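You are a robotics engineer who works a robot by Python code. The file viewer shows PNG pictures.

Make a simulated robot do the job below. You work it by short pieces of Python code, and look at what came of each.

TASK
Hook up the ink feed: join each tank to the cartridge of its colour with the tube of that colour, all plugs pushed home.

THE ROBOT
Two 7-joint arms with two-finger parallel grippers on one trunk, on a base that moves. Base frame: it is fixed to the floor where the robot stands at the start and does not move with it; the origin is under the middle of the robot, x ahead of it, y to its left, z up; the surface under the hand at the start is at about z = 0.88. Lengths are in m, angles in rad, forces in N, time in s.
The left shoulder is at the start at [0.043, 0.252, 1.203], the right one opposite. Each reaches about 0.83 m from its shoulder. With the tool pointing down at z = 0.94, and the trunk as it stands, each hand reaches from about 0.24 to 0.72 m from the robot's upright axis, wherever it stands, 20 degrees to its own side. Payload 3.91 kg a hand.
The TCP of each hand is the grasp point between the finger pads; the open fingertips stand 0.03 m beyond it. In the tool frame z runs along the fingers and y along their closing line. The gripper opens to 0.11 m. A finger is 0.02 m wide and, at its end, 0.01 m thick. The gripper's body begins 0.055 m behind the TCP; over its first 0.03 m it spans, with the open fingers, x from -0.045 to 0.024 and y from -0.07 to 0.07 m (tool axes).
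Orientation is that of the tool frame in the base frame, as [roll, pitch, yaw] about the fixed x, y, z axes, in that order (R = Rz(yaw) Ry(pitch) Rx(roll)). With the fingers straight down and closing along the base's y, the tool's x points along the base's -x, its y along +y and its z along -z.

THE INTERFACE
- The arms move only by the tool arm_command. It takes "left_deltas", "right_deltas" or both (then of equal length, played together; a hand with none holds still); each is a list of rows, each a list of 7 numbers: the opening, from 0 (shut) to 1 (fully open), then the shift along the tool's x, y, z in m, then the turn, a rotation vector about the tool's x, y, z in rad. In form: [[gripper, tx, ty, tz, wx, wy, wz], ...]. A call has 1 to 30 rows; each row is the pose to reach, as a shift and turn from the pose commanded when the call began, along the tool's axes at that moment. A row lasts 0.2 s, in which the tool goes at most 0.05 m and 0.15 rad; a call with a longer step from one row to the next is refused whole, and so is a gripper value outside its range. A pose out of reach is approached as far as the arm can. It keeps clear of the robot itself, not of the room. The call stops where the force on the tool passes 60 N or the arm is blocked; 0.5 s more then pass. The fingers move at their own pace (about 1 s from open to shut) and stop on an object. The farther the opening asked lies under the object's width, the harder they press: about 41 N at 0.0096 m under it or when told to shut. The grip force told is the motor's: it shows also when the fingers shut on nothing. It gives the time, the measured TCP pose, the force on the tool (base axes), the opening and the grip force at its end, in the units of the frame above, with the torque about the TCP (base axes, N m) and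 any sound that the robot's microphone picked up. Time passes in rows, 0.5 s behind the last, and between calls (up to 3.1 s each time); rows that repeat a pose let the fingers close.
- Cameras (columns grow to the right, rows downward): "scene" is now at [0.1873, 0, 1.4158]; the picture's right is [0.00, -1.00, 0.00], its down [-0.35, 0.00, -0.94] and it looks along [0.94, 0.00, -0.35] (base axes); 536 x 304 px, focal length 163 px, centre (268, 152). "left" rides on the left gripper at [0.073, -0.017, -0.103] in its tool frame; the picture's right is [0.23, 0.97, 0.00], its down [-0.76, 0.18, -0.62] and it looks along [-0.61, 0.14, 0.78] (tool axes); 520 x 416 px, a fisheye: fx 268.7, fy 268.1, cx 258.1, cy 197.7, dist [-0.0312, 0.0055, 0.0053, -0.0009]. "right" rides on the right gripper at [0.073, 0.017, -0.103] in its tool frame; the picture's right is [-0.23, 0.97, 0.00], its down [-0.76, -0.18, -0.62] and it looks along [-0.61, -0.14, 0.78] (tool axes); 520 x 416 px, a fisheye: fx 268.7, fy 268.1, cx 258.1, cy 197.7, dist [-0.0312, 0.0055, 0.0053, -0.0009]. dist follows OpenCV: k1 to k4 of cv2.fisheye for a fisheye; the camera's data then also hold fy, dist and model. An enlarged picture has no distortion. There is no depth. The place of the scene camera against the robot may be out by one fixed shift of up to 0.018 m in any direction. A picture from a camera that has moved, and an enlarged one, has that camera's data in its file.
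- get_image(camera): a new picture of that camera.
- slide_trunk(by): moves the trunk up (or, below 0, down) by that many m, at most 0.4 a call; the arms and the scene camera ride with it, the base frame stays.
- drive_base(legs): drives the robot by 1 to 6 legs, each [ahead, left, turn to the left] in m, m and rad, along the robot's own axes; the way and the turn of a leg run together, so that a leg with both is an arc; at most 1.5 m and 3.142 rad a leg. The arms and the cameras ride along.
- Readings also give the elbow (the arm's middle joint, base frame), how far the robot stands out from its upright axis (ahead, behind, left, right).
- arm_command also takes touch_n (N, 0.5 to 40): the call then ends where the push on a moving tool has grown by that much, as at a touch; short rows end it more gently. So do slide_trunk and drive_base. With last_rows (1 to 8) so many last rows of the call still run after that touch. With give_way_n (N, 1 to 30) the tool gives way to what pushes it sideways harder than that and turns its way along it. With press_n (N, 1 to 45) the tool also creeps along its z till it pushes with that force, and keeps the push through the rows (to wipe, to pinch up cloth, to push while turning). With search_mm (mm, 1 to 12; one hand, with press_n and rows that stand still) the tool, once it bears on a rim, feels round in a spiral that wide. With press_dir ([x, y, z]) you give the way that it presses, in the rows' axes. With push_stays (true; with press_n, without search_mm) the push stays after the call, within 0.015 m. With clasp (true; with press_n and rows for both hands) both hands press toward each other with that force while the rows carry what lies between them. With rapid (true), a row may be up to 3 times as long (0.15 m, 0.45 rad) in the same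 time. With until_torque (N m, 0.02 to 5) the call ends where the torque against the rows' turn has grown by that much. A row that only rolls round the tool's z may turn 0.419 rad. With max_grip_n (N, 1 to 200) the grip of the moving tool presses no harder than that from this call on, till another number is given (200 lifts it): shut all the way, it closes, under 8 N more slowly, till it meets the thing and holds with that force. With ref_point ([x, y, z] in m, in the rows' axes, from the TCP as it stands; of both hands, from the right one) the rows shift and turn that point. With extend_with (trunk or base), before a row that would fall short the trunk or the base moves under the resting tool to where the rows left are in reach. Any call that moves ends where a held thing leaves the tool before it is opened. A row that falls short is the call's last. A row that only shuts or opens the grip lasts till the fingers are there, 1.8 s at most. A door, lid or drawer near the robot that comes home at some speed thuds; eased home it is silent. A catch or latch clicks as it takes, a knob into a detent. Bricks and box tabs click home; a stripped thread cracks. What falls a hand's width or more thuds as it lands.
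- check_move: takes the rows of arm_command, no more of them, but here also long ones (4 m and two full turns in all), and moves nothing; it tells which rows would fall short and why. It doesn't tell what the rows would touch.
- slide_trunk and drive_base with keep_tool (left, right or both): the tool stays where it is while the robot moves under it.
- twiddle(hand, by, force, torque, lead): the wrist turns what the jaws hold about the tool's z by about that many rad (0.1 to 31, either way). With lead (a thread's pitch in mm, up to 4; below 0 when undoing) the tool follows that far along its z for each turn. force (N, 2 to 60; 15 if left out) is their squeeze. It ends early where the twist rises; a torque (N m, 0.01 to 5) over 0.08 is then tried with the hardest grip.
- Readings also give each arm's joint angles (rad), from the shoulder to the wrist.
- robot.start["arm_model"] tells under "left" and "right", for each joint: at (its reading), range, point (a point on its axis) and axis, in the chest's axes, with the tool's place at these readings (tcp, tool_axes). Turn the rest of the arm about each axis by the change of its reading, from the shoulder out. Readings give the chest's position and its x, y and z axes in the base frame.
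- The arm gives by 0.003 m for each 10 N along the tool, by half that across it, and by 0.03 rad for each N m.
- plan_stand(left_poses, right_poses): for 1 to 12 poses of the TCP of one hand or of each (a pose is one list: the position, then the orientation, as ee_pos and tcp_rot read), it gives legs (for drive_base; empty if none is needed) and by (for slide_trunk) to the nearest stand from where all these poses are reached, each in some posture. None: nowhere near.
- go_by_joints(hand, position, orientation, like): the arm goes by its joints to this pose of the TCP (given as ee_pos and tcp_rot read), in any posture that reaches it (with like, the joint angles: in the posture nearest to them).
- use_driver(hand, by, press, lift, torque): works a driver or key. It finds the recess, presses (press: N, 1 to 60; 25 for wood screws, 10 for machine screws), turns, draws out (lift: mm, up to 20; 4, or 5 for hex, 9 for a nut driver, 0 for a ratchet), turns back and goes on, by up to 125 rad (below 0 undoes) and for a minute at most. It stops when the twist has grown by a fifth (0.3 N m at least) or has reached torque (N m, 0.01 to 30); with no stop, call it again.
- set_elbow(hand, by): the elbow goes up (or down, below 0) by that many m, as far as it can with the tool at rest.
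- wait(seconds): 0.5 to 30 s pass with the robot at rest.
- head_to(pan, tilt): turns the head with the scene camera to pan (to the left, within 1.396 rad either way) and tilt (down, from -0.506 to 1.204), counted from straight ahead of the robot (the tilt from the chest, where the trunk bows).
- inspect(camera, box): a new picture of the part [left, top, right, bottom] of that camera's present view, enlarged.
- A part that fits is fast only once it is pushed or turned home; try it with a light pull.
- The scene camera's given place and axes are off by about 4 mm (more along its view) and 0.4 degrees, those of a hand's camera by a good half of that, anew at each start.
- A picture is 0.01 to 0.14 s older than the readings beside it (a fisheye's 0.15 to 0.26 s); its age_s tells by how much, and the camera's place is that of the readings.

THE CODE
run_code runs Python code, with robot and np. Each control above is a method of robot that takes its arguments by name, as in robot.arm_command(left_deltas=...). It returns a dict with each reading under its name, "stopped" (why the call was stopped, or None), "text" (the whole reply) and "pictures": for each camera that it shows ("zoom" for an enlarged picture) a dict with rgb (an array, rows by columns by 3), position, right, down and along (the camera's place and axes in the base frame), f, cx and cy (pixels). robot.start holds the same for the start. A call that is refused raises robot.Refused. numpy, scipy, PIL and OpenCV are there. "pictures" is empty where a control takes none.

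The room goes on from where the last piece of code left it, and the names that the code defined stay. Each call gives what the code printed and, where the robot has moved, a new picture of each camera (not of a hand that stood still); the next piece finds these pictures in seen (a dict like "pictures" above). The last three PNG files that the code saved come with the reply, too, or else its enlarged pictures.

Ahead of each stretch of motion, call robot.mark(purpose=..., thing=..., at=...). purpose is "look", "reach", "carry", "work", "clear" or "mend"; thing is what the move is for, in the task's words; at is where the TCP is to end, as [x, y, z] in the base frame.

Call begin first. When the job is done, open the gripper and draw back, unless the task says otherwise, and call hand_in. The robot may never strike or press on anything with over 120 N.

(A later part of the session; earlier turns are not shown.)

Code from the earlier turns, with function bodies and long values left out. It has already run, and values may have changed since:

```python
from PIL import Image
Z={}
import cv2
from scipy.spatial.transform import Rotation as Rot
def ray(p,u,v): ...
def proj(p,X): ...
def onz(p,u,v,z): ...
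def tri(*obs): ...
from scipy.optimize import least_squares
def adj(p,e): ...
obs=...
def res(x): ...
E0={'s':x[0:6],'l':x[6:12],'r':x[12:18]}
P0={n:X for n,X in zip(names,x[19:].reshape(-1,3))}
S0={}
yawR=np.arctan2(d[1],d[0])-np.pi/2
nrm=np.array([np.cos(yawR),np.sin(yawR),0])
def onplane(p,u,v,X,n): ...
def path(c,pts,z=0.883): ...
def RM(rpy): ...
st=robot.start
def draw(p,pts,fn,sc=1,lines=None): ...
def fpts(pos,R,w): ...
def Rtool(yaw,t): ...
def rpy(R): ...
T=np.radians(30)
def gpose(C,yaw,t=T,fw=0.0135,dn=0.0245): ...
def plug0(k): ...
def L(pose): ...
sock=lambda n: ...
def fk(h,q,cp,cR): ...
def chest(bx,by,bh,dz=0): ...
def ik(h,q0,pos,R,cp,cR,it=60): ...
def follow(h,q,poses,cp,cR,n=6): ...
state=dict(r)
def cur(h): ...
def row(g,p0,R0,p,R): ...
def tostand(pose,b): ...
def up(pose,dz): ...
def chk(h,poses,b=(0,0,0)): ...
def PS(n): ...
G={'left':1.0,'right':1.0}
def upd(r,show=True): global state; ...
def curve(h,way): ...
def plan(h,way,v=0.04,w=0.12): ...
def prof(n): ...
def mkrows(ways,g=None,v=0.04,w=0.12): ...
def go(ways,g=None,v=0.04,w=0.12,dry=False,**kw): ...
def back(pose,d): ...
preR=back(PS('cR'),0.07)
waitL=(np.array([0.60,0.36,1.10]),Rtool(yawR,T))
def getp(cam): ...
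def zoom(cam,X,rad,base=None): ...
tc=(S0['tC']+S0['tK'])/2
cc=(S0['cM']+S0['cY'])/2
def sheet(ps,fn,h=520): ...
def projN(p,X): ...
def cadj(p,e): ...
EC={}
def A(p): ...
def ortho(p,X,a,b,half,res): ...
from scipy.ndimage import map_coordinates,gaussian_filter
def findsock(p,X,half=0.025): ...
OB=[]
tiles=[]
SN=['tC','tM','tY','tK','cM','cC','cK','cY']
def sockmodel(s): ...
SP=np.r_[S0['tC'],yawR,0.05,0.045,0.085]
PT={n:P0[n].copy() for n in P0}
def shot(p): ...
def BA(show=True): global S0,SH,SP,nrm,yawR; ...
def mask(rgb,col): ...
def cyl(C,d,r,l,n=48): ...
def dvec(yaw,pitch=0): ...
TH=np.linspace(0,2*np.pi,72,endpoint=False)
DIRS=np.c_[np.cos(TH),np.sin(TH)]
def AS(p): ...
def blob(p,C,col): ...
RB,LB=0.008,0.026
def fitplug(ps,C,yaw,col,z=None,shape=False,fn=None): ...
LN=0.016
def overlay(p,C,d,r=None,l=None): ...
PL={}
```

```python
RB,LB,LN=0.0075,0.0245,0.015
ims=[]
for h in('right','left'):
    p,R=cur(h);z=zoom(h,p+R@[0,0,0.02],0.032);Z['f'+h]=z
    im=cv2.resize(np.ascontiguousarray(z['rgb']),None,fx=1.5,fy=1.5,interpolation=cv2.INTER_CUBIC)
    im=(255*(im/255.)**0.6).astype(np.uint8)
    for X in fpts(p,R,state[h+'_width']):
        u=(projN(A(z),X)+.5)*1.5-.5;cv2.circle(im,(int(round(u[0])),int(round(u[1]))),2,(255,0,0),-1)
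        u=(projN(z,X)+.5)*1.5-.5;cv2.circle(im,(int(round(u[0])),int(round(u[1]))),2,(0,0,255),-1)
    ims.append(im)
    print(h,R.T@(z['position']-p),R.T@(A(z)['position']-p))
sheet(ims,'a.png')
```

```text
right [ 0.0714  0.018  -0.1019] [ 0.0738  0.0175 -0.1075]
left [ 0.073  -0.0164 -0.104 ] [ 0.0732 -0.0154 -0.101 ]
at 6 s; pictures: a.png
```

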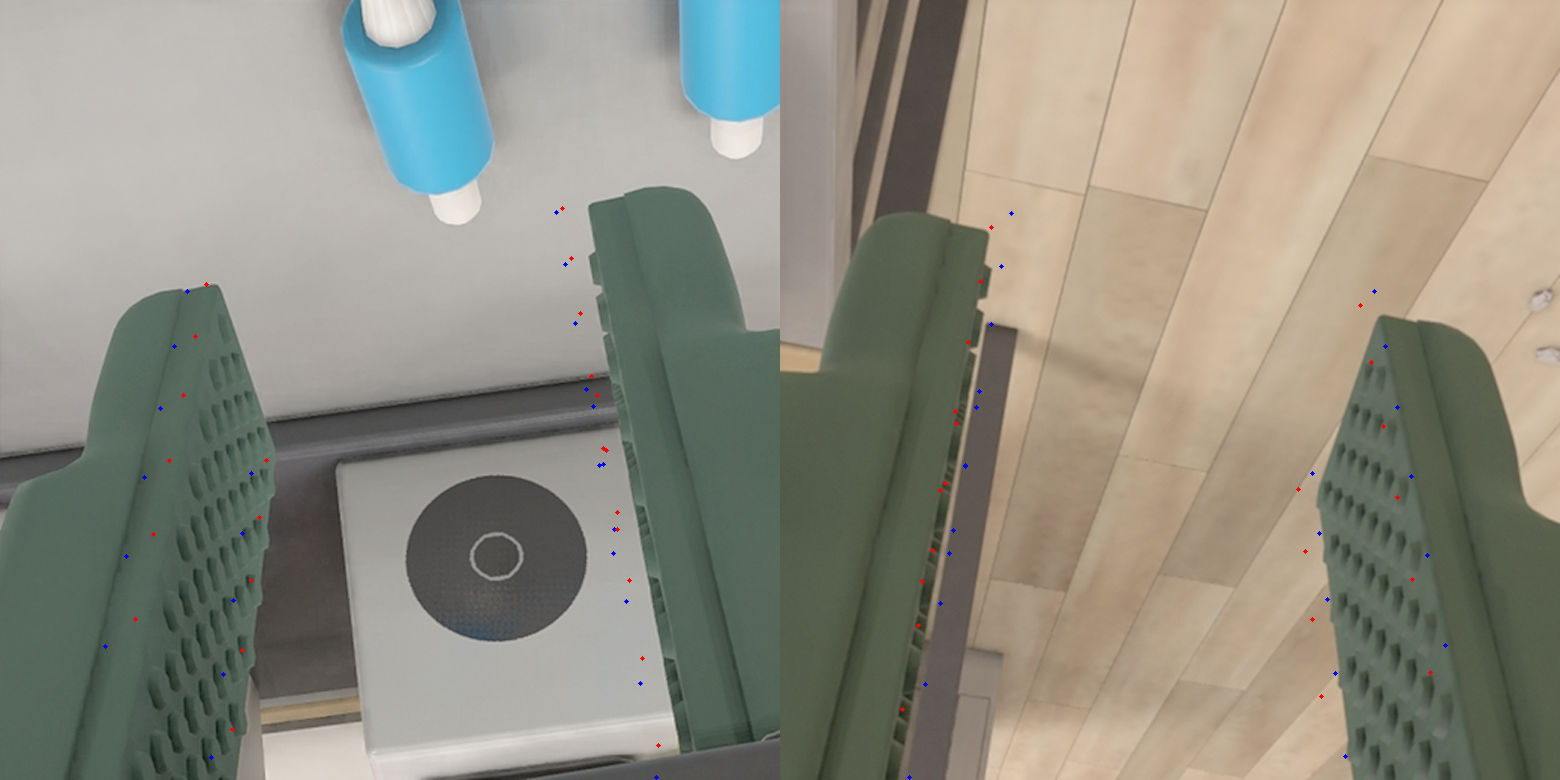

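```python
def nomcam(h):
    s=1 if h=='right' else -1
    t=np.array([0.073,s*0.017,-0.103]);al=np.array([-0.608,-s*0.1416,0.7812]);al/=np.linalg.norm(al)
    rt=np.array([-s*0.017,0.073,0]);rt/=np.linalg.norm(rt);return t,np.c_[rt,np.cross(al,rt),al]
def toolfromcam(p):
    t,Rn=nomcam(p['cam']);Rc=Rot.from_matrix(np.c_[p['right'],p['down'],p['along']]).as_matrix();R=Rc@Rn.T;return p['position']-R@t,R
def fkstate(h,s=None):
    s=s or state;return fk(h,s[h+'_joint angles'],np.array(s['chest position']),np.array(s['chest axes']).T)[:2]
def dif(a,b):return ((a[0]-b[0])*1000).round(1),(Rot.from_matrix(a[1]@b[1].T).as_rotvec()*1000).round(1)
for h,k,cmd in(('right','r_k',preR),('left','l_p',waitL)):
    a=(np.array(st[h+'_ee_pos']),RM(st[h+'_tcp_rot']));print(h,'start read-cam',dif(a,toolfromcam(Z[k])),'fk-cam',dif(fkstate(h,st),toolfromcam(Z[k])))
    c=toolfromcam(Z['f'+h]);print(h,'now read-cam',dif(cur(h),c),'fk-cam',dif(fkstate(h),c),'cmd-cam',dif(cmd,c))
for h,pts in(('right',[(218,284),(274,447),(589,205)]),('left',[(989-780,232),(1380-780,315),(1317-780,490)])):
    z=Z['f'+h];p,R=toolfromcam(z)
    for (u,v),xx in zip(pts,(0.01,-0.01,0.01) if h=='right' else (0.01,0.01,-0.01)):
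        X=onplane(A(z),(u+.5)/1.5-.5,(v+.5)/1.5-.5,p+R@[0,0,0.03],R[:,2]);Y=onplane(z,(u+.5)/1.5-.5,(v+.5)/1.5-.5,p+R@[0,0,0.03],R[:,2]);print(h,R.T@(X-p),R.T@(Y-p))
```

```text
right start read-cam (array([ 0.1, -1. ,  0.5]), array([-0.4, -2.9, -0.1])) fk-cam (array([-0.7, -0.8,  0.2]), array([-1.2, -2.3,  0.6]))
right now read-cam (array([-1.8, -1.4,  0.4]), array([-1.3, -2.4, -3. ])) fk-cam (array([-2.2, -1.4,  0.8]), array([ 0.3, -1.5,  0.2])) cmd-cam (array([-1.9, -1.8,  3.4]), array([1.7, 3.1, 3.5]))
left start read-cam (array([-1.1, -1.3,  0.1]), array([ 1.1, -0.6, -1.3])) fk-cam (array([-0.2,  0.6, -0.6]), array([ 1.7, -0.4,  1.3]))
left now read-cam (array([ 0.4, -0.5, -0.9]), array([0. , 0.3, 1.3])) fk-cam (array([-0.2, -0.5, -0.2]), array([ 1.4, -0.1,  0.6])) cmd-cam (array([ 1.6, -0.4,  0.1]), array([-5.6,  1.3,  2.4]))
right [ 0.0105 -0.0176  0.03  ] [ 0.0108 -0.0157  0.03  ]
right [-0.0082 -0.0175  0.03  ] [-0.0071 -0.0156  0.03  ]
right [0.0104 0.0177 0.03  ] [0.0107 0.0182 0.03  ]
left [ 0.01   -0.0169  0.03  ] [ 0.0083 -0.0184  0.03  ]
left [0.01   0.0178 0.03  ] [0.0084 0.0171 0.03  ]
left [-0.009   0.0176  0.03  ] [-0.0111  0.0168  0.03  ]
at 6 s; pictures: none, as the robot has not moved
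```

```python
def cur(h):
    p=getp(h);p['cam']=h;return toolfromcam(p)
FW,DN=0.0145,0.0248
ZP=0.8863
def gp(C,yaw):return gpose(C,yaw,T,FW,DN)
def mk(purpose,thing,pose):robot.mark(purpose=purpose,thing=thing,at=[float(v) for v in pose[0]])
def grip(h,g,n=1,**kw):
    G[h]=g;return upd(robot.arm_command(**{h+'_deltas':[[float(g),0,0,0,0,0,0]]*n},**kw))
tg=gp(*PL['cR']);mk('reach','cyan tube plug',tg)
r=go({'right':[tg]},v=0.025)
print('err',dif(cur('right'),tg))
z=zoom('right',PL['cR'][0],0.035)
C,yw=fitplug([z],*PL['cR'],'c',z=ZP,fn='a.png')
p,R=cur('right');print('plug in tool',R.T@(C-p),'want',tg[1].T@(PL['cR'][0]-tg[0]))
```

```text
left [0.5987 0.36   1.0992] rot [3.135 0.524 3.026] F [-1.0, 0.2, -0.6] w 0.0329 grip 0.1 q [ 2.06  1.37 -1.49  2.43 -1.83  1.45 -2.08]
right [0.6672 0.0832 0.9125] rot [-3.137  0.527 -3.124] F [1.1, 0.4, -0.1] w 0.0336 grip 0.1 q [ 1.93  0.05 -1.97  1.63  1.   -1.17  1.67]
stopped: None | clock: 7.2 | right joints allow a turn about the tool's z of: [2.269, -3.142] | robot x, y, heading: [0.1614, 0.0849, -0.112]
err (array([-1.7,  1.2,  2.2]), array([-3. , -1.9, -1.2]))
plug [0.6866 0.0832 0.8863] yaw 1.2 [0.0075 0.0245] rms 0.81
plug in tool [-0.002  -0.0013  0.0321] want [-0.0002 -0.      0.0287]
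at 7 s; pictures: scene, right, a.png
```

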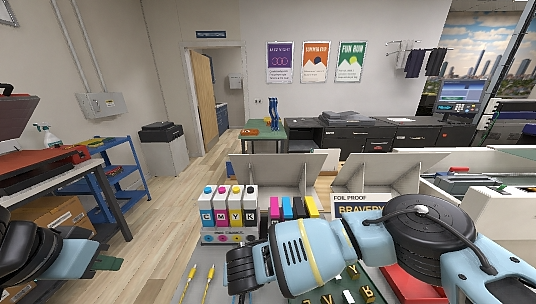

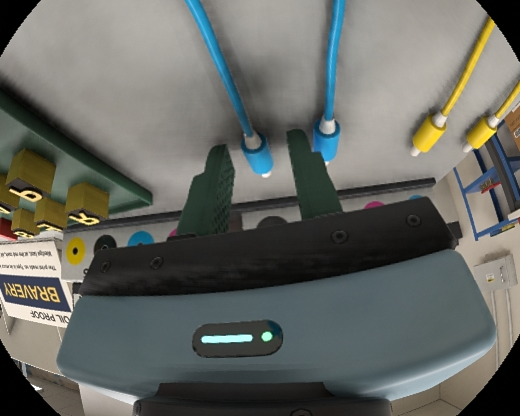

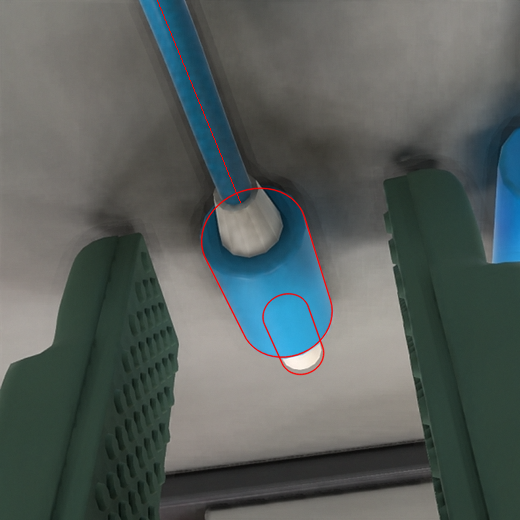

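```python
r=upd(robot.arm_command(right_deltas=[[0.3,-0.0009,-0.0006,0.002,0,0,0],[0.3,-0.0012,-0.0012,0.0035,0,0,0]],touch_n=3))
print(cur('right')[0])
z2=zoom('right',PL['cR'][0],0.035)
C,yw=fitplug([z2],*PL['cR'],'c',z=ZP)
p,R=cur('right');print('plug in tool',R.T@(C-p))
r=grip('right',0.0)
z3=zoom('right',PL['cR'][0],0.035)
sheet([z2,z3],'a.png');print(cur('right')[0])
```

```text
left [0.5987 0.36   1.099 ] rot [3.135 0.524 3.026] F [0.2, -1.1, 0.8] w 0.0329 grip 0.2 q [ 2.06  1.37 -1.49  2.43 -1.83  1.45 -2.08]
right [0.6715 0.0812 0.9114] rot [-3.137  0.527 -3.124] F [-0.2, 0.6, 1.2] w 0.0336 grip 0.0 q [ 1.92  0.06 -1.97  1.62  0.99 -1.16  1.66]
stopped: None | clock: 8.1 | right joints allow a turn about the tool's z of: [2.443, -3.142] | robot x, y, heading: [0.1614, 0.0849, -0.112]
[0.6722 0.0814 0.911 ]
plug [0.6862 0.0823 0.8863] yaw 0.9 [0.0075 0.0245] rms 1.04
plug in tool [0.0003 0.0008 0.0284]
left [0.5987 0.36   1.0991] rot [3.135 0.524 3.026] F [0.3, 0.2, -0.5] w 0.0329 grip 0.0 q [ 2.06  1.37 -1.49  2.43 -1.83  1.45 -2.08]
right [0.6715 0.0813 0.9106] rot [-3.141  0.517 -3.124] F [0.9, -0.6, -0.2] w 0.0133 grip 40.8 q [ 1.92  0.06 -1.97  1.61  1.   -1.16  1.66]
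stopped: None | clock: 8.9 | right joints allow a turn about the tool's z of: [2.443, -3.142] | robot x, y, heading: [0.1614, 0.0849, -0.112]
[0.6726 0.0827 0.9111]
at 9 s; pictures: scene, right, a.png
```

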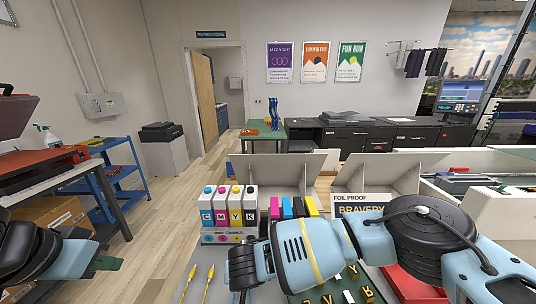

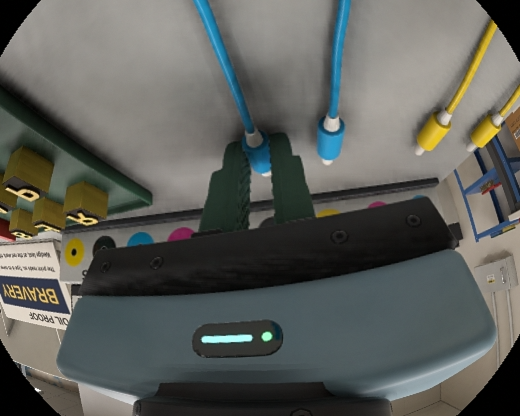

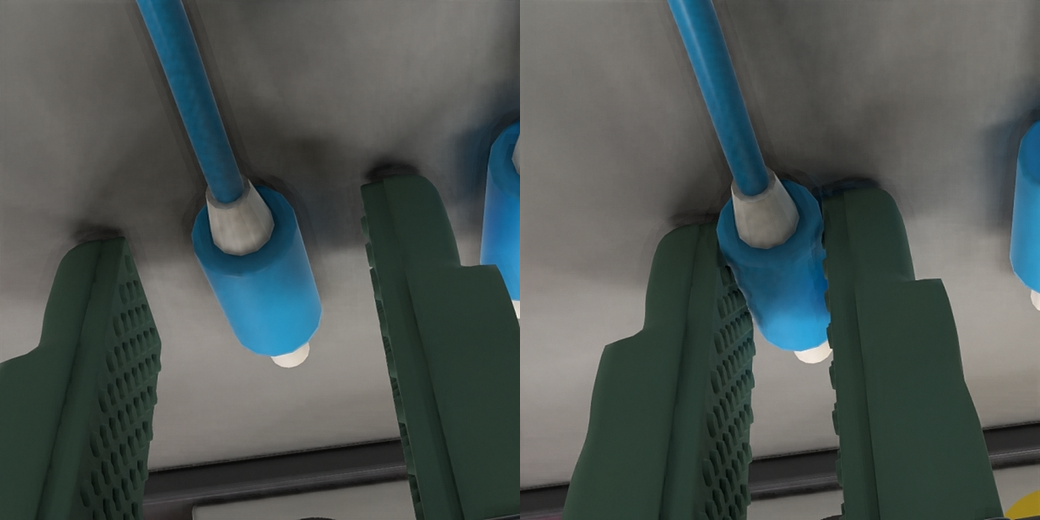

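```python
def cur(h):
    p=getp(h);p['cam']=h
    L3=[toolfromcam(p),(np.array(state[h+'_ee_pos']),RM(state[h+'_tcp_rot'])),fkstate(h)]
    return np.mean([a[0] for a in L3],0),Rot.from_matrix([a[1] for a in L3]).mean().as_matrix()
HAND={}
D0=np.array([-np.cos(T),0,np.sin(T)])
def inhand(h,col,c0,z=None):
    # plug centre and pitch in the tool frame, from the outline of its body and the nozzle's tip
    p=getp(h);p['cam']=h;tp,tR=toolfromcam(p)
    z=z or zoom(h,tp+tR@c0,0.024,base=p);q=A(z);C=tp+tR@c0
    m=mask(z['rgb'],col).astype(np.uint8);u=projN(q,C)
    px=q['f']*0.0035/np.linalg.norm(C-q['position'])
    m=cv2.morphologyEx(m,cv2.MORPH_CLOSE,np.ones((3,3),np.uint8));m=cv2.morphologyEx(m,cv2.MORPH_OPEN,np.ones((5,5),np.uint8))
    roi=np.zeros_like(m);cv2.fillConvexPoly(roi,cv2.convexHull(projN(q,cyl(C,tR@D0,RB+0.0015,LB+0.005)).astype(np.int32)),1)
    n,lab,stt,cen=cv2.connectedComponentsWithStats(m*roi);i=1+np.argmax(stt[1:,4]);yy,xx=np.nonzero(lab==i)
    s=(np.c_[xx,yy]@DIRS.T).max(0)+0.3
    ax=projN(q,C+tR@D0*0.01)-u;ax/=np.linalg.norm(ax);use=(DIRS@ax>-0.75)
    hsv=cv2.cvtColor(np.ascontiguousarray(z['rgb']),cv2.COLOR_RGB2HSV)
    def mod(x):
        d=tR@Rot.from_rotvec([0,x[3],0]).apply(D0);return tp+tR@x[:3],d
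    def res(x):
        C,d=mod(x);e=((projN(q,cyl(C,d,RB,LB))@DIRS.T).max(0)-s)[use]/4
        return np.r_[e,(x[:3]-c0)/[0.0007,0.0005,0.0007],x[3]/0.03]
    sol=least_squares(res,np.r_[c0,0],loss='soft_l1',x_scale=[.001,.001,.001,.02]);x=sol.x
    print('in hand',x,'rms px',(4*np.sqrt(np.mean(sol.fun[:-4]**2))).round(1))
    HAND[h]=(x[:3],Rot.from_rotvec([0,x[3],0]).apply(D0))
    return overlay(z,*mod(x)),z
def atsock(h,n,gap,S=None):
    # tool pose that puts the nozzle's tip gap before the port, on its axis
    c,d=HAND[h];t=np.arctan2(d[2],-d[0]);R=Rtool(yawR,t)
    return (S0[n] if S is None else S)-nrm*(gap+LN+LB/2)-R@c,R
im,_=inhand('right','c',np.array([0.0003,0,0.0284]))
pre=atsock('right','cC',0.010);p,R=cur('right')
mk('carry','cyan tube plug to the cyan cartridge',pre)
r=go({'right':[(p+[0,0,0.06],R),(pre[0]-0.01*nrm+[0,0,0.05],pre[1]),pre]},v=0.03)
im2,z=inhand('right','c',HAND['right'][0])
zs=zoom('right',S0['cC'],0.11)
sheet([im,im2,zs],'a.png')
```

```text
in hand [ 0.0011 -0.0002  0.0291 -0.0345] rms px 6.0
left [0.5987 0.3601 1.0992] rot [3.135 0.524 3.026] F [0.3, 0.0, 0.1] w 0.0329 grip 0.0 q [ 2.06  1.37 -1.49  2.43 -1.83  1.44 -2.08]
right [ 0.7152 -0.0483  0.9381] rot [-3.14   0.493  3.04 ] F [0.1, -0.5, -0.3] w 0.0133 grip 41.0 q [ 1.99  0.35 -1.97  1.66  1.09 -1.11  1.5 ]
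stopped: None | clock: 11.4 | right joints allow a turn about the tool's z of: [2.618, -4.712] | robot x, y, heading: [0.1614, 0.0849, -0.112]
in hand [ 0.0001 -0.0008  0.0293 -0.1916] rms px 7.6
at 11 s; pictures: scene, right, a.png
```

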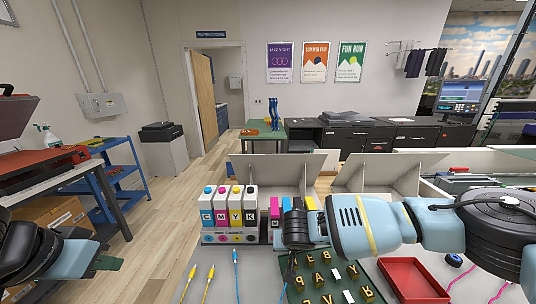

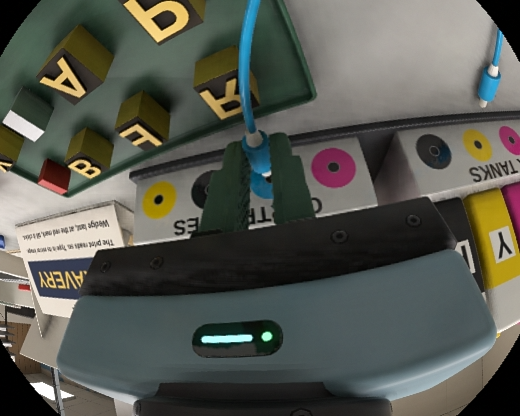

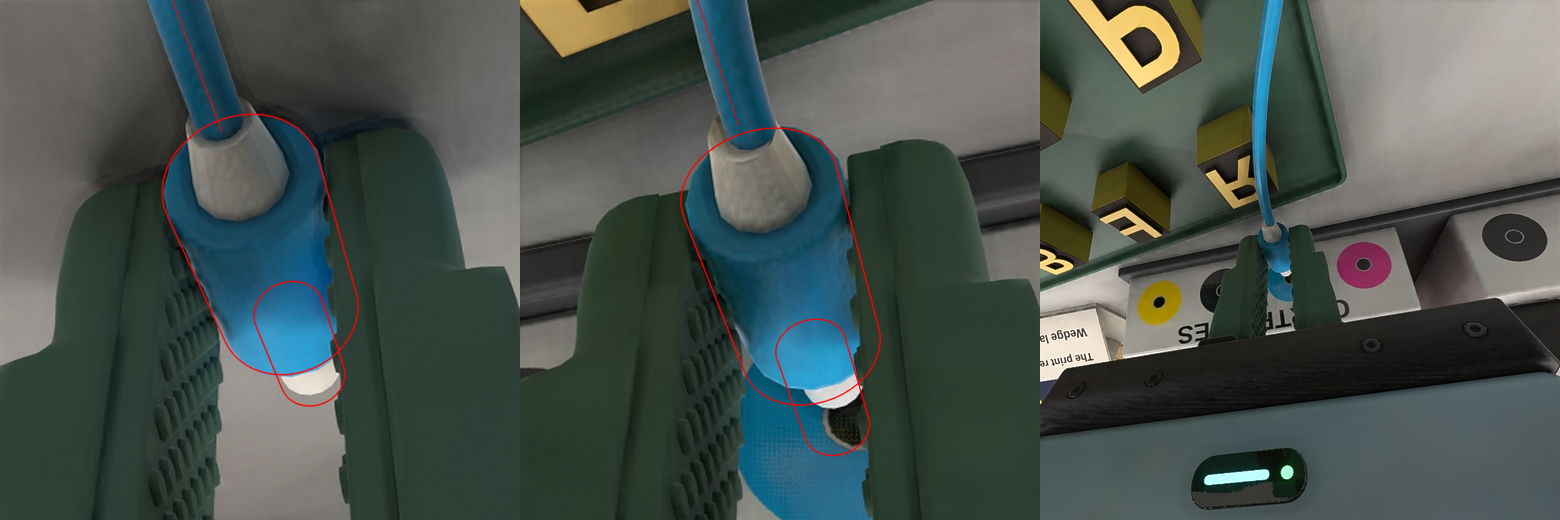

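```python
RN=0.0036
def nozzle(C,d,ln=None):
    ln=ln or LN;F=C+d*LB/2
    return np.r_[cyl(F+d*(ln-0.002)/2,d,RN,ln-0.002),cyl(F+d*(ln-0.0005),d,0.002,0.001)]
def tipsup(z,q,C,d):
    hsv=cv2.cvtColor(np.ascontiguousarray(z['rgb']),cv2.COLOR_RGB2HSV).astype(int)
    tip=C+d*(LB/2+LN-0.003);u=projN(q,tip);ppm=q['f']/((tip-q['position'])@q['along'])/1000
    yy,xx=np.mgrid[:hsv.shape[0],:hsv.shape[1]];roi=np.hypot(xx-u[0],yy-u[1])<6.5*ppm
    W=z['rgb'].min(2).astype(float);top=np.percentile(W[roi],97)
    m=((W>0.8*top)&roi).astype(np.uint8);m=cv2.morphologyEx(m,cv2.MORPH_OPEN,np.ones((5,5),np.uint8))
    n,lab,stt,cen=cv2.connectedComponentsWithStats(m);i=1+np.argmax(stt[1:,4]);yy,xx=np.nonzero(lab==i)
    ax=projN(q,tip+d*0.005)-u;ax/=np.linalg.norm(ax)
    return (np.c_[xx,yy]@DIRS.T).max(0)+0.5,DIRS@ax,ppm
def overlay(p,C,d,r=None,l=None):
    q=AS(p);im=np.ascontiguousarray(p['rgb']).copy()
    for pts in(cyl(C,d,r or RB,l or LB),nozzle(C,d),cyl(C-d*LB/2,d,RB,1e-5)):
        h=cv2.convexHull((projN(q,pts)*16).astype(np.int32));cv2.polylines(im,[h],True,(255,0,0),1,cv2.LINE_AA,4)
    u=projN(q,np.array([C-d*0.05,C-d*0.021]));cv2.line(im,tuple(int(a) for a in u[0]),tuple(int(a) for a in u[1]),(255,0,0),1)
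    return im
C2,y2=fitplug([z2],*PL['cR'],'c',z=ZP)
s,al,ppm=tipsup(z2,A(z2),C2,dvec(y2))
for ln in(0.014,0.015,0.016):print(ln,(((projN(A(z2),nozzle(C2,dvec(y2),ln))@DIRS.T).max(0)-s)[al>0.5]/ppm).round(2))
tp,tR=toolfromcam(z);c0=np.array([0.0003,0,0.0284])
s,al,ppm=tipsup(z,A(z),tp+tR@c0,tR@D0)
print((((projN(A(z),nozzle(tp+tR@c0,tR@D0))@DIRS.T).max(0)-s)[al>0.5]/ppm).round(2))
def seesock(h,names,fn=None):
    p=getp(h);p['cam']=h;o=[];tiles=[]
    for n in names:
        zz=zoom(h,S0[n],0.03,base=p);uv,im,sc=findsock(zz,S0[n]);o.append((zz,n,uv));tiles.append(im)
    def res(x):
        r=[]
        for zz,n,uv in o:
            q=cadj(zz,EC[h]+x);ppm=q['f']/((S0[n]-q['position'])@q['along'])/1000;r+=list((projN(q,S0[n])-uv)/ppm/0.12)
        return np.r_[r,x[:3]/0.0015,x[3:]/0.002]
    s=least_squares(res,np.zeros(6),x_scale=0.001,loss='soft_l1',f_scale=2);print('shot corr',(s.x*1000).round(1),'res',s.fun[:-6].round(1))
    q=cadj(p,EC[h]+s.x);return p,q,o,tiles
pp,qq,o,tiles=seesock('right',['cY','cM','tK','tY','tM'])
sheet([overlay(z2,C2,dvec(y2)),overlay(z,tp+tR@c0,tR@D0)],'a.png');sheet(tiles,'b.png')
```

```text
plug [0.6862 0.0823 0.8863] yaw 0.9 [0.0075 0.0245] rms 1.04
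0.014 [-0.33 -0.38 -0.43 -0.47 -0.49 -0.5  -0.51 -0.49 -0.54 -0.57 -0.59 -0.6  -0.57 -0.54 -0.49 -0.41 -0.3  -0.35 -0.36 -0.35 -0.31 -0.24 -0.2  -0.14]
0.015 [-0.11 -0.13 -0.15 -0.16 -0.15 -0.13 -0.12 -0.08 -0.12 -0.14 -0.15 -0.15 -0.13 -0.1  -0.05  0.02  0.12  0.05  0.02  0.    0.02  0.06  0.08  0.1 ]
0.016 [0.1  0.12 0.13 0.15 0.19 0.23 0.26 0.32 0.29 0.29 0.29 0.29 0.32 0.34 0.38 0.44 0.53 0.45 0.4  0.36 0.35 0.36 0.35 0.34]
[0.47 0.43 0.4  0.4  0.42 0.44 0.44 0.46 0.46 0.46 0.44 0.44 0.46 0.47 0.45 0.45 0.46 0.42 0.4  0.38 0.36 0.37 0.33 0.29]
shot corr [-1.2 -0.1  0.2  0.2  0.8  0.1] res [ 0.1 -0.1 -0.2  0.1 -0.2 -0.2  0.2  0.4  0.  -0.2]
at 11 s; pictures: a.png, b.png
```

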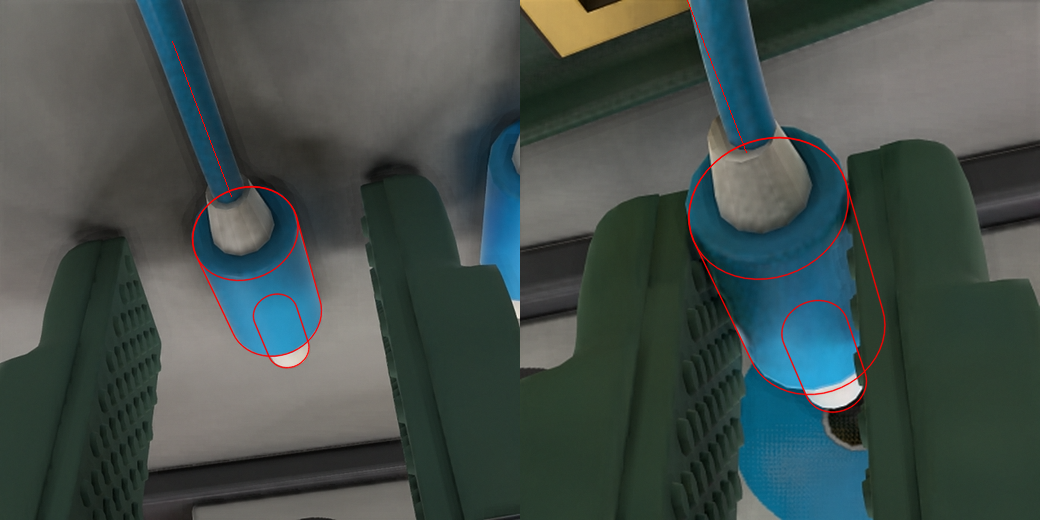

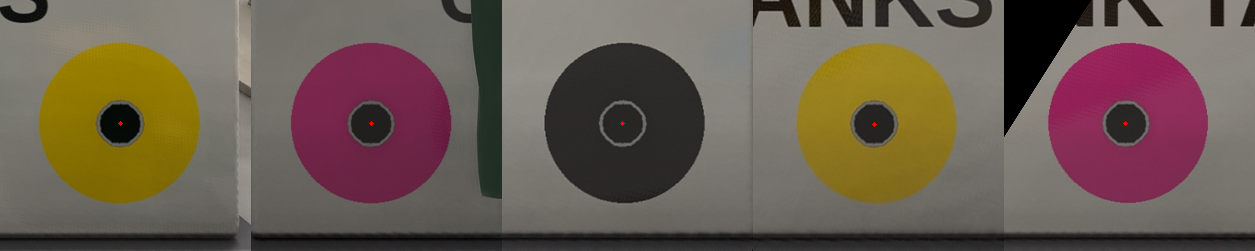

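```python
def tooladj(q,h):
    # tool pose from a corrected camera pose
    t,Rn=nomcam(h);e=EC[h];t2=t+Rn@e[:3];Rn2=Rn@Rot.from_rotvec(e[3:]).as_matrix()
    R=Rot.from_matrix(np.c_[q['right'],q['down'],q['along']]).as_matrix()@Rn2.T;return q['position']-R@t2,R
def measure(h,n,names,c0,d0=None):
    d0=D0 if d0 is None else d0
    p,q,o,tiles=seesock(h,names);tp,tR=toolfromcam(p)
    z=zoom(h,tp+tR@c0,0.024,base=p);qa=A(z)
    s,al,ppm=tipsup(z,qa,tp+tR@c0,tR@d0);use=al>0.6
    def res(x):return np.r_[((projN(qa,nozzle(tp+tR@(c0+x),tR@d0))@DIRS.T).max(0)-s)[use]/ppm/0.4,x/[0.001,0.0005,0.001]]
    x=least_squares(res,np.zeros(3),x_scale=0.001,loss='soft_l1').x;c=c0+x;HAND[h]=(c,d0)
    P,R=tooladj(q,h);tip=P+R@(c+d0*(LB/2+LN));e=S0[n]-tip;lat=np.array([-nrm[1],nrm[0],0]);d=R@d0
    print('c',c,'gap %.1f left %.1f up %.1f mm'%(e@nrm*1e3,e@lat*1e3,e[2]*1e3),'pitch %.1f yaw err %.1f'%(np.degrees(np.arcsin(d[2])),np.degrees(np.arctan2(d[1],d[0])-yawR)))
    sheet([overlay(z,tp+tR@c,tR@d0)]+tiles,'a.png')
    return e,R
dd=Rot.from_rotvec([0,-0.02,0]).apply(D0)
e,R=measure('right','cC',['cY','cM','tK','tY','tM'],np.array([0.0006,0,0.0287]),dd)
```

```text
shot corr [-1.2 -0.1  0.2  0.2  0.8  0.1] res [ 0.1 -0.1 -0.2  0.2 -0.2 -0.2  0.2  0.4  0.  -0.2]
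c [ 0.001  -0.0001  0.0289] gap 10.1 left 1.5 up -1.0 mm pitch -0.7 yaw err 0.4
at 11 s; pictures: a.png
```

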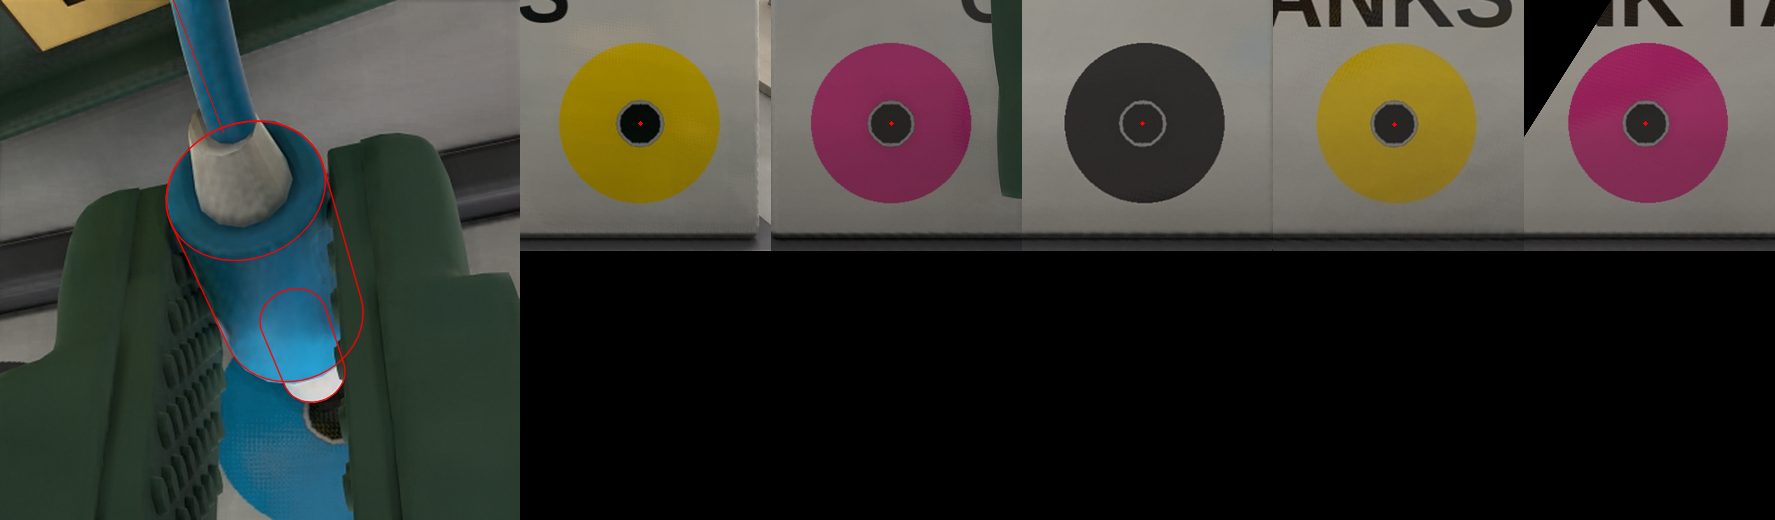

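```python
def push(h,e,R,depth,touch,step=0.003):
    gap=e@nrm;side=e-gap*nrm;tot=gap+depth;n=int(np.ceil(tot/step));rows=[]
    for i in range(1,n+1):
        s=tot*i/n;f=min(1,s/max(0.002,gap*0.5))
        rows.append([float(G[h])]+[float(a) for a in R.T@(side*f+nrm*s)]+[0,0,0])
    r=upd(robot.arm_command(**{h+'_deltas':rows},touch_n=touch))
    F=np.array(r[h+'_contact_force']);print('F along %.1f left %.1f up %.1f'%(F@nrm,F@[-nrm[1],nrm[0],0],F[2]),r[h+'_wrist_torque'])
    return r
def depth(h,n,names):
    p,q,o,tiles=seesock(h,names);P,R=tooladj(q,h);c,d0=HAND[h];tip=P+R@(c+d0*(LB/2+LN));e=S0[n]-tip
    print('depth %.1f left %.1f up %.1f'%(-e@nrm*1e3,e@[-nrm[1],nrm[0],0]*1e3,e[2]*1e3))
    tp,tR=toolfromcam(p);z=zoom(h,tp+tR@c,0.024,base=p)
    sheet([z,overlay(z,tp+tR@c,tR@d0)],'a.png');return e,R
mk('work','cyan plug into the cyan cartridge',atsock('right','cC',-LN))
r=push('right',e,R,LN+0.002,8)
e,R=depth('right','cC',['cY','cM','tK','tY','tM'])
```

```text
left [0.5986 0.3598 1.099 ] rot [3.135 0.524 3.026] F [0.4, -0.5, 0.3] w 0.0329 grip 0.1 q [ 2.06  1.37 -1.49  2.43 -1.83  1.44 -2.08]
right [ 0.7311 -0.0492  0.9374] rot [-3.137  0.498  3.036] F [0.3, -2.3, 1.7] w 0.0133 grip 41.0 q [ 1.97  0.33 -1.96  1.59  1.1  -1.09  1.46]
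stopped: stopped in row 7 (right hand): the force on the tool changed by as much as was asked; the commanded pose now lies on the row's line, as far along as the tool got | clock: 13.3 | right joints allow a turn about the tool's z of: [2.618, -4.538] | robot x, y, heading: [0.1614, 0.0849, -0.112] | stopped in row 7 (right hand): the force on the tool changed by as much as was asked; the commanded pose now lies on the row's line, as far along as the tool got
F along 0.5 left -2.3 up 1.7 [-0.08, -0.07, -0.09]
shot corr [ 0.7 -0.8  1.2  0.2  0.4 -0.1] res [ 0.1 -0.1 -0.2 -0.1  0.1  0.3  0.2  0.1 -0.2 -0.3]
depth 5.5 left 0.0 up 0.8
at 13 s; pictures: scene, right, a.png
```

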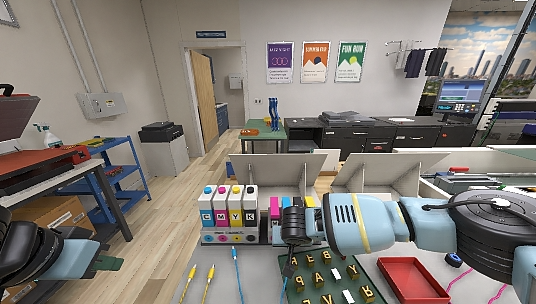

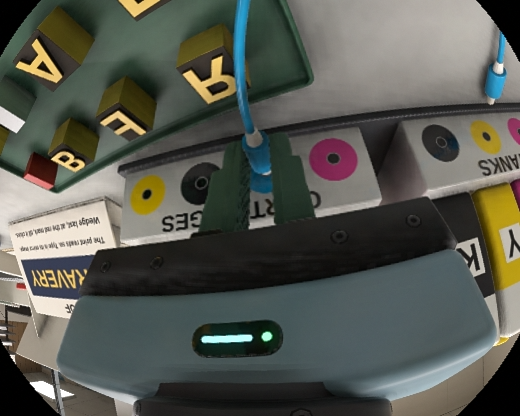

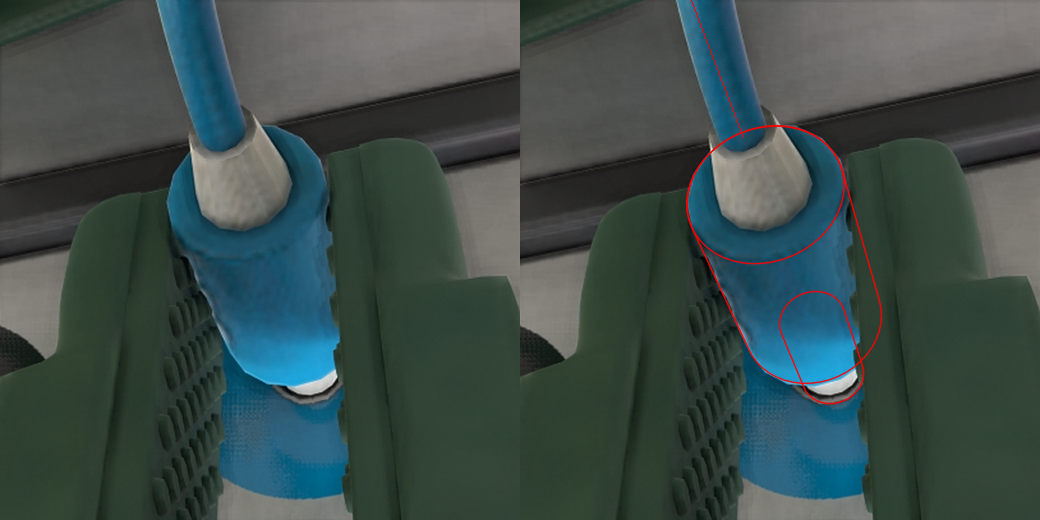

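```python
def pushon(h,R,dist,touch,side=np.zeros(3),step=0.0025):
    n=int(np.ceil(abs(dist)/step))
    rows=[[float(G[h])]+[float(a) for a in R.T@(side*min(1,i/2)+nrm*dist*i/n)]+[0,0,0] for i in range(1,n+1)]
    r=upd(robot.arm_command(**{h+'_deltas':rows},touch_n=touch))
    F=np.array(r[h+'_contact_force']);print('F along %.1f left %.1f up %.1f'%(F@nrm,F@[-nrm[1],nrm[0],0],F[2]),r[h+'_wrist_torque'])
    return r
r=pushon('right',R,0.0145,25,side=np.array([0,-0.0003,0.0003]))
e,R=depth('right','cC',['cY','cM','tK','tY','tM'])
zl=zoom('left',S0['cC']-0.012*nrm,0.04);sheet([zl],'b.png')
```

```text
left [0.5987 0.3593 1.1003] rot [3.134 0.525 3.027] F [0.3, -0.3, -0.8] w 0.0329 grip 0.1 q [ 2.06  1.37 -1.49  2.43 -1.83  1.44 -2.08]
right [ 0.7407 -0.0505  0.9371] rot [-3.135  0.485  3.038] F [-11.1, -4.2, 0.8] w 0.0133 grip 40.9 q [ 1.96  0.31 -1.95  1.53  1.13 -1.09  1.41]
stopped: None | clock: 15.1 | right joints allow a turn about the tool's z of: [2.618, -4.538] | robot x, y, heading: [0.1614, 0.0849, -0.112] | heard: snap
F along -10.6 left -5.4 up 0.8 [-0.11, 0.21, -0.17]
shot corr [-1.2  0.4 -1.3  0.6  3.8  0.4] res [-0.1  0.7  1.3 -0.6 -1.1 -0.9 -3.4 -0.4  3.1  1.5]
depth 13.8 left 0.2 up 0.8
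at 15 s; pictures: scene, right, a.png, b.png
```

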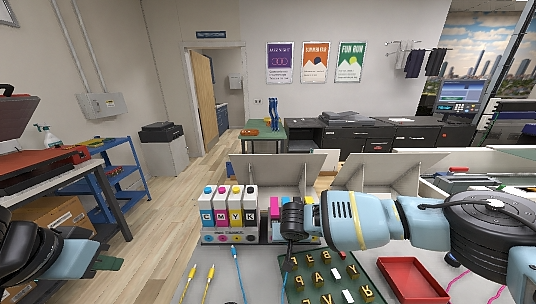

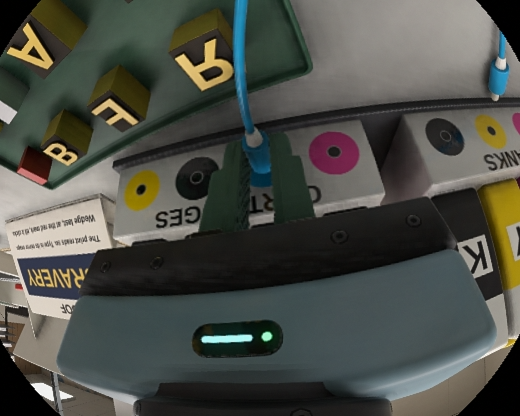

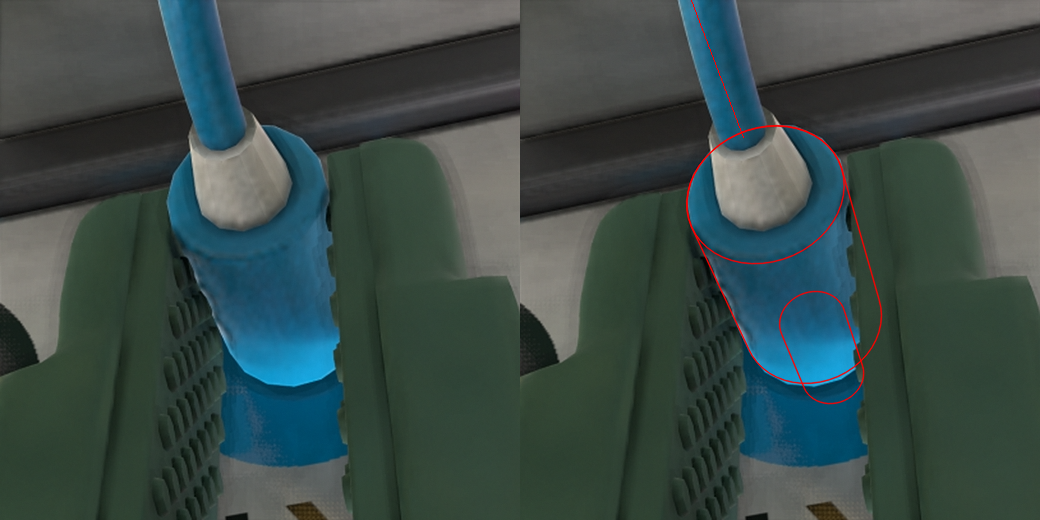

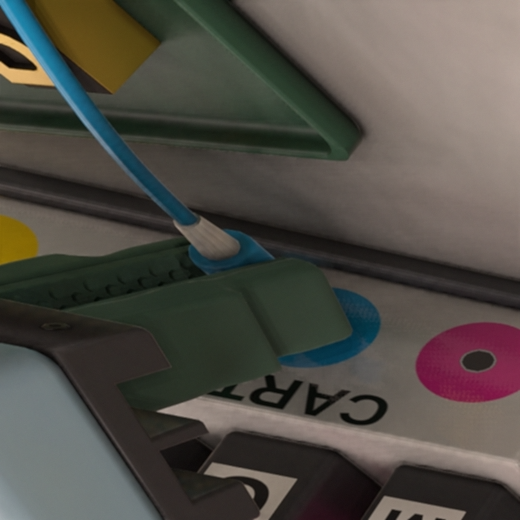

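```python
def pull(h,R,dist,side=np.zeros(3)):
    rows=[[float(G[h])]+[float(a) for a in R.T@(side-nrm*dist*f)]+[0,0,0] for f in(0.6,1,1,1)]
    r=upd(robot.arm_command(**{h+'_deltas':rows}))
    F=np.array(r[h+'_contact_force']);print('F along %.1f left %.1f up %.1f'%(F@nrm,F@[-nrm[1],nrm[0],0],F[2]),r[h+'_wrist_torque'])
    return r
r=pull('right',R,0.0065,side=np.array([0,-0.0008,0]))
e,R=depth('right','cC',['cY','cM','tK'])
```

```text
left [0.5992 0.3606 1.1011] rot [3.134 0.524 3.026] F [0.0, -0.2, 0.5] w 0.0329 grip 0.0 q [ 2.06  1.37 -1.49  2.43 -1.83  1.44 -2.08]
right [ 0.7404 -0.0507  0.9366] rot [-3.139  0.496  3.036] F [3.2, -2.7, -0.1] w 0.0133 grip 41.4 q [ 1.96  0.32 -1.95  1.55  1.11 -1.09  1.43]
stopped: None | clock: 16.0 | right joints allow a turn about the tool's z of: [2.618, -4.538] | robot x, y, heading: [0.1614, 0.0849, -0.112]
F along 3.5 left -2.3 up -0.1 [-0.07, -0.14, -0.11]
shot corr [-0.7  0.  -0.1 -0.2 -0.8 -0.4] res [-0.1 -0.   0.3  0.2 -0.2 -0.2]
depth 15.0 left 0.1 up 0.8
at 16 s; pictures: scene, a.png
```

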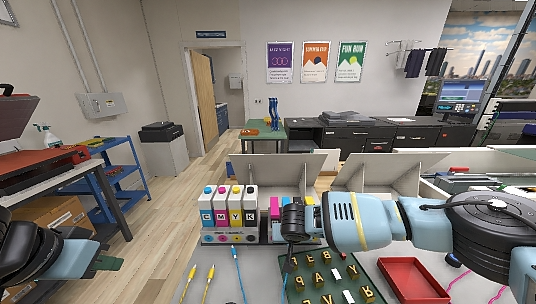

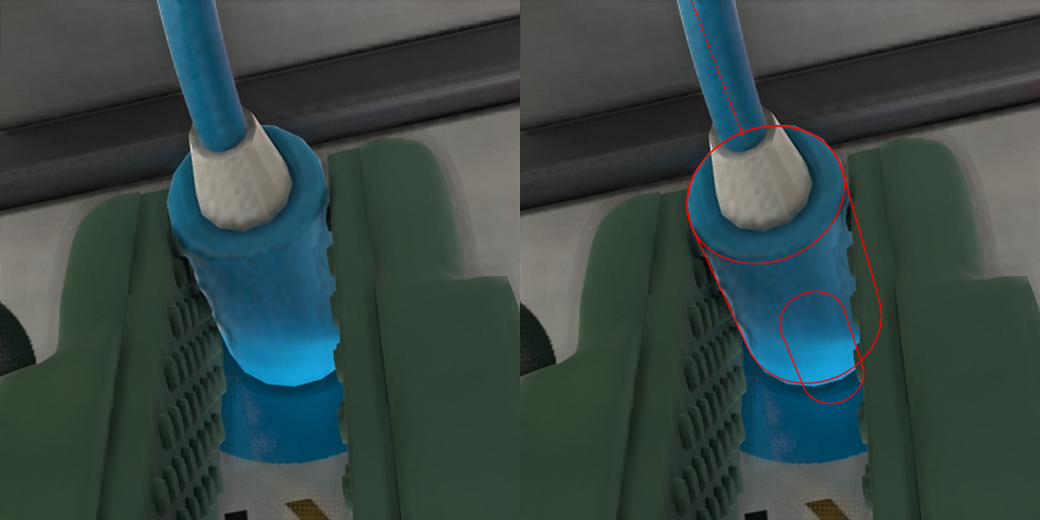

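```python
def release(h,thing,g=0.29):
    p,R=cur(h);mk('clear',thing,back((p,R),0.04));G[h]=g
    return upd(robot.arm_command(**{h+'_deltas':[[g,0,0,0,0,0,0]]}),show=False)
release('right','cyan plug')
p,R=cur('right');tg=gp(*PL['yR']);pre=back(tg,0.045)
mk('reach','yellow tube plug',tg)
r=go({'right':[up(back((p,R),0.05),0.02),(pre[0]+[-0.01,-0.02,0.06],pre[1]),pre]})
z=zoom('right',PL['yR'][0],0.04)
PL['yR']=fitplug([z],*PL['yR'],'y',z=ZP)
zl=zoom('left',S0['cC']-0.012*nrm,0.04)
sheet([overlay(z,PL['yR'][0],dvec(PL['yR'][1])),zl],'a.png')
```

```text
left [0.5988 0.3606 1.1015] rot [3.134 0.524 3.026] F [0.1, -0.5, -0.3] w 0.0329 grip 0.1 q [ 2.06  1.37 -1.49  2.43 -1.83  1.44 -2.08]
right [0.6489 0.2027 0.9538] rot [3.134 0.518 3.016] F [0.7, 0.2, -0.2] w 0.0314 grip 0.2 q [ 1.9  -0.29 -1.84  1.31  1.11 -1.36  1.73]
stopped: None | clock: 19.9 | right joints allow a turn about the tool's z of: [1.571, -0.175] | robot x, y, heading: [0.1614, 0.0849, -0.112]
plug [0.6918 0.1974 0.8863] yaw -7.3 [0.0075 0.0245] rms 0.94
at 20 s; pictures: scene, right, a.png
```

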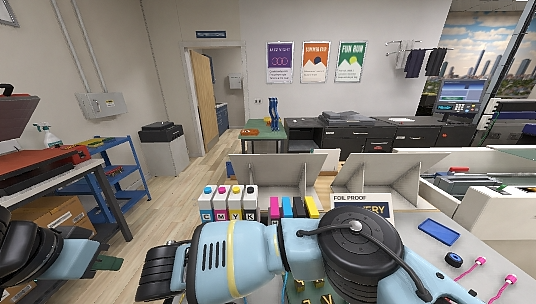

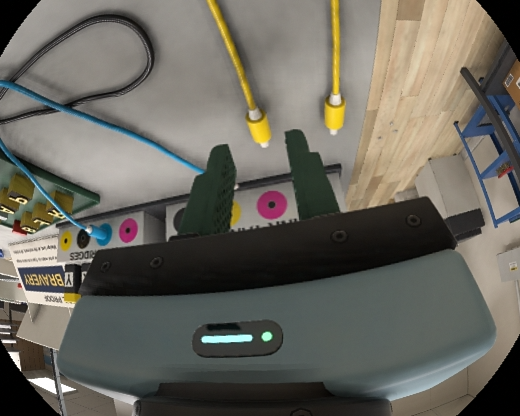

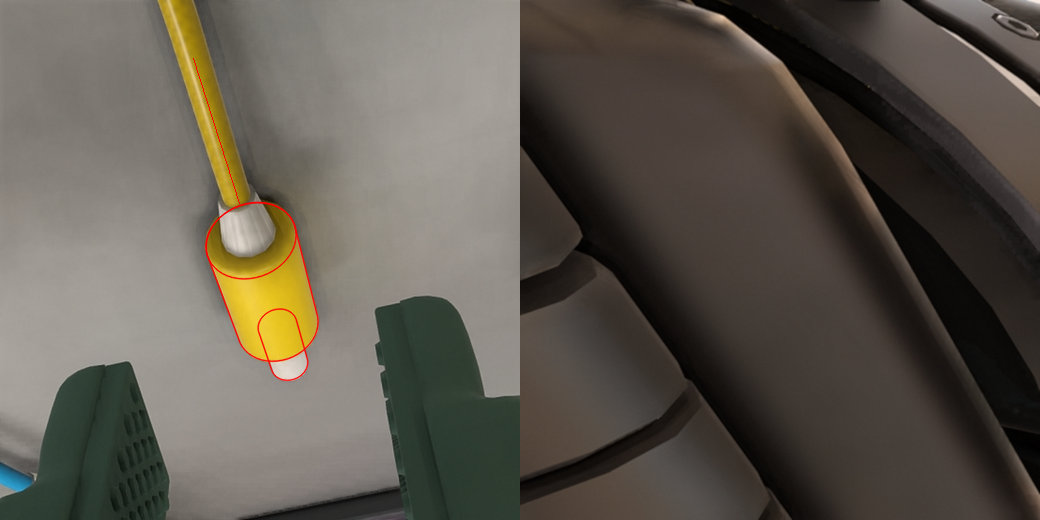

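```python
def fuse(z):
    h=z['cam'];P,R=cur(h);t,Rn=nomcam(h);z=dict(z);z['position']=P+R@t;z['right'],z['down'],z['along']=(R@Rn).T;return z
def grasp(h,key,thing,v=0.02):
    tg=gp(*PL[key]);mk('reach',thing,tg)
    rows=mkrows({h:[tg]},v=v);k=h+'_deltas';last=rows[k][-1]
    c=robot.check_move(**rows)['text']
    if 'every row is in reach' not in c:print(c);return
    rows[k]+=[list(last),[0.0]+last[1:]];G[h]=0.0
    r=upd(robot.arm_command(**rows));P,R=cur(h);c=R.T@(PL[key][0]-P);print('err',dif((P,R),tg),'plug in tool',c)
    p=getp(h);p['cam']=h;tp,tR=toolfromcam(p);c[1]=0
    z=zoom(h,tp+tR@c,0.024,base=p);d=R.T@dvec(PL[key][1]);d[1]=0;d/=np.linalg.norm(d);HAND[h]=(c,d)
    sheet([z,overlay(z,tp+tR@c,tR@d)],'a.png');return r
a=fitplug([fuse(z)],*PL['yR'],'y',z=ZP)
PL['yR']=((a[0]+np.array([0.6901,0.1981,ZP]))/2,a[1])
r=grasp('right','yR','yellow tube plug')
```

```text
plug [0.6921 0.1972 0.8863] yaw -7.3 [0.0075 0.0245] rms 0.92
left [0.5988 0.3607 1.1012] rot [3.134 0.524 3.026] F [1.4, 0.2, 0.2] w 0.0329 grip 0.0 q [ 2.06  1.37 -1.49  2.43 -1.84  1.44 -2.08]
right [0.675  0.1988 0.9121] rot [-3.136  0.528  3.013] F [-0.3, -0.1, -0.5] w 0.0133 grip 41.1 q [ 1.78 -0.31 -1.85  1.15  1.01 -1.31  1.65]
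stopped: None | clock: 21.7 | right joints allow a turn about the tool's z of: [1.571, 0.0] | robot x, y, heading: [0.1614, 0.0849, -0.112]
err (array([-0.6, -0.6,  0.5]), array([-5.3, -1.9, -3.2])) plug in tool [-0.0003  0.0008  0.0295]
at 22 s; pictures: scene, right, a.png
```

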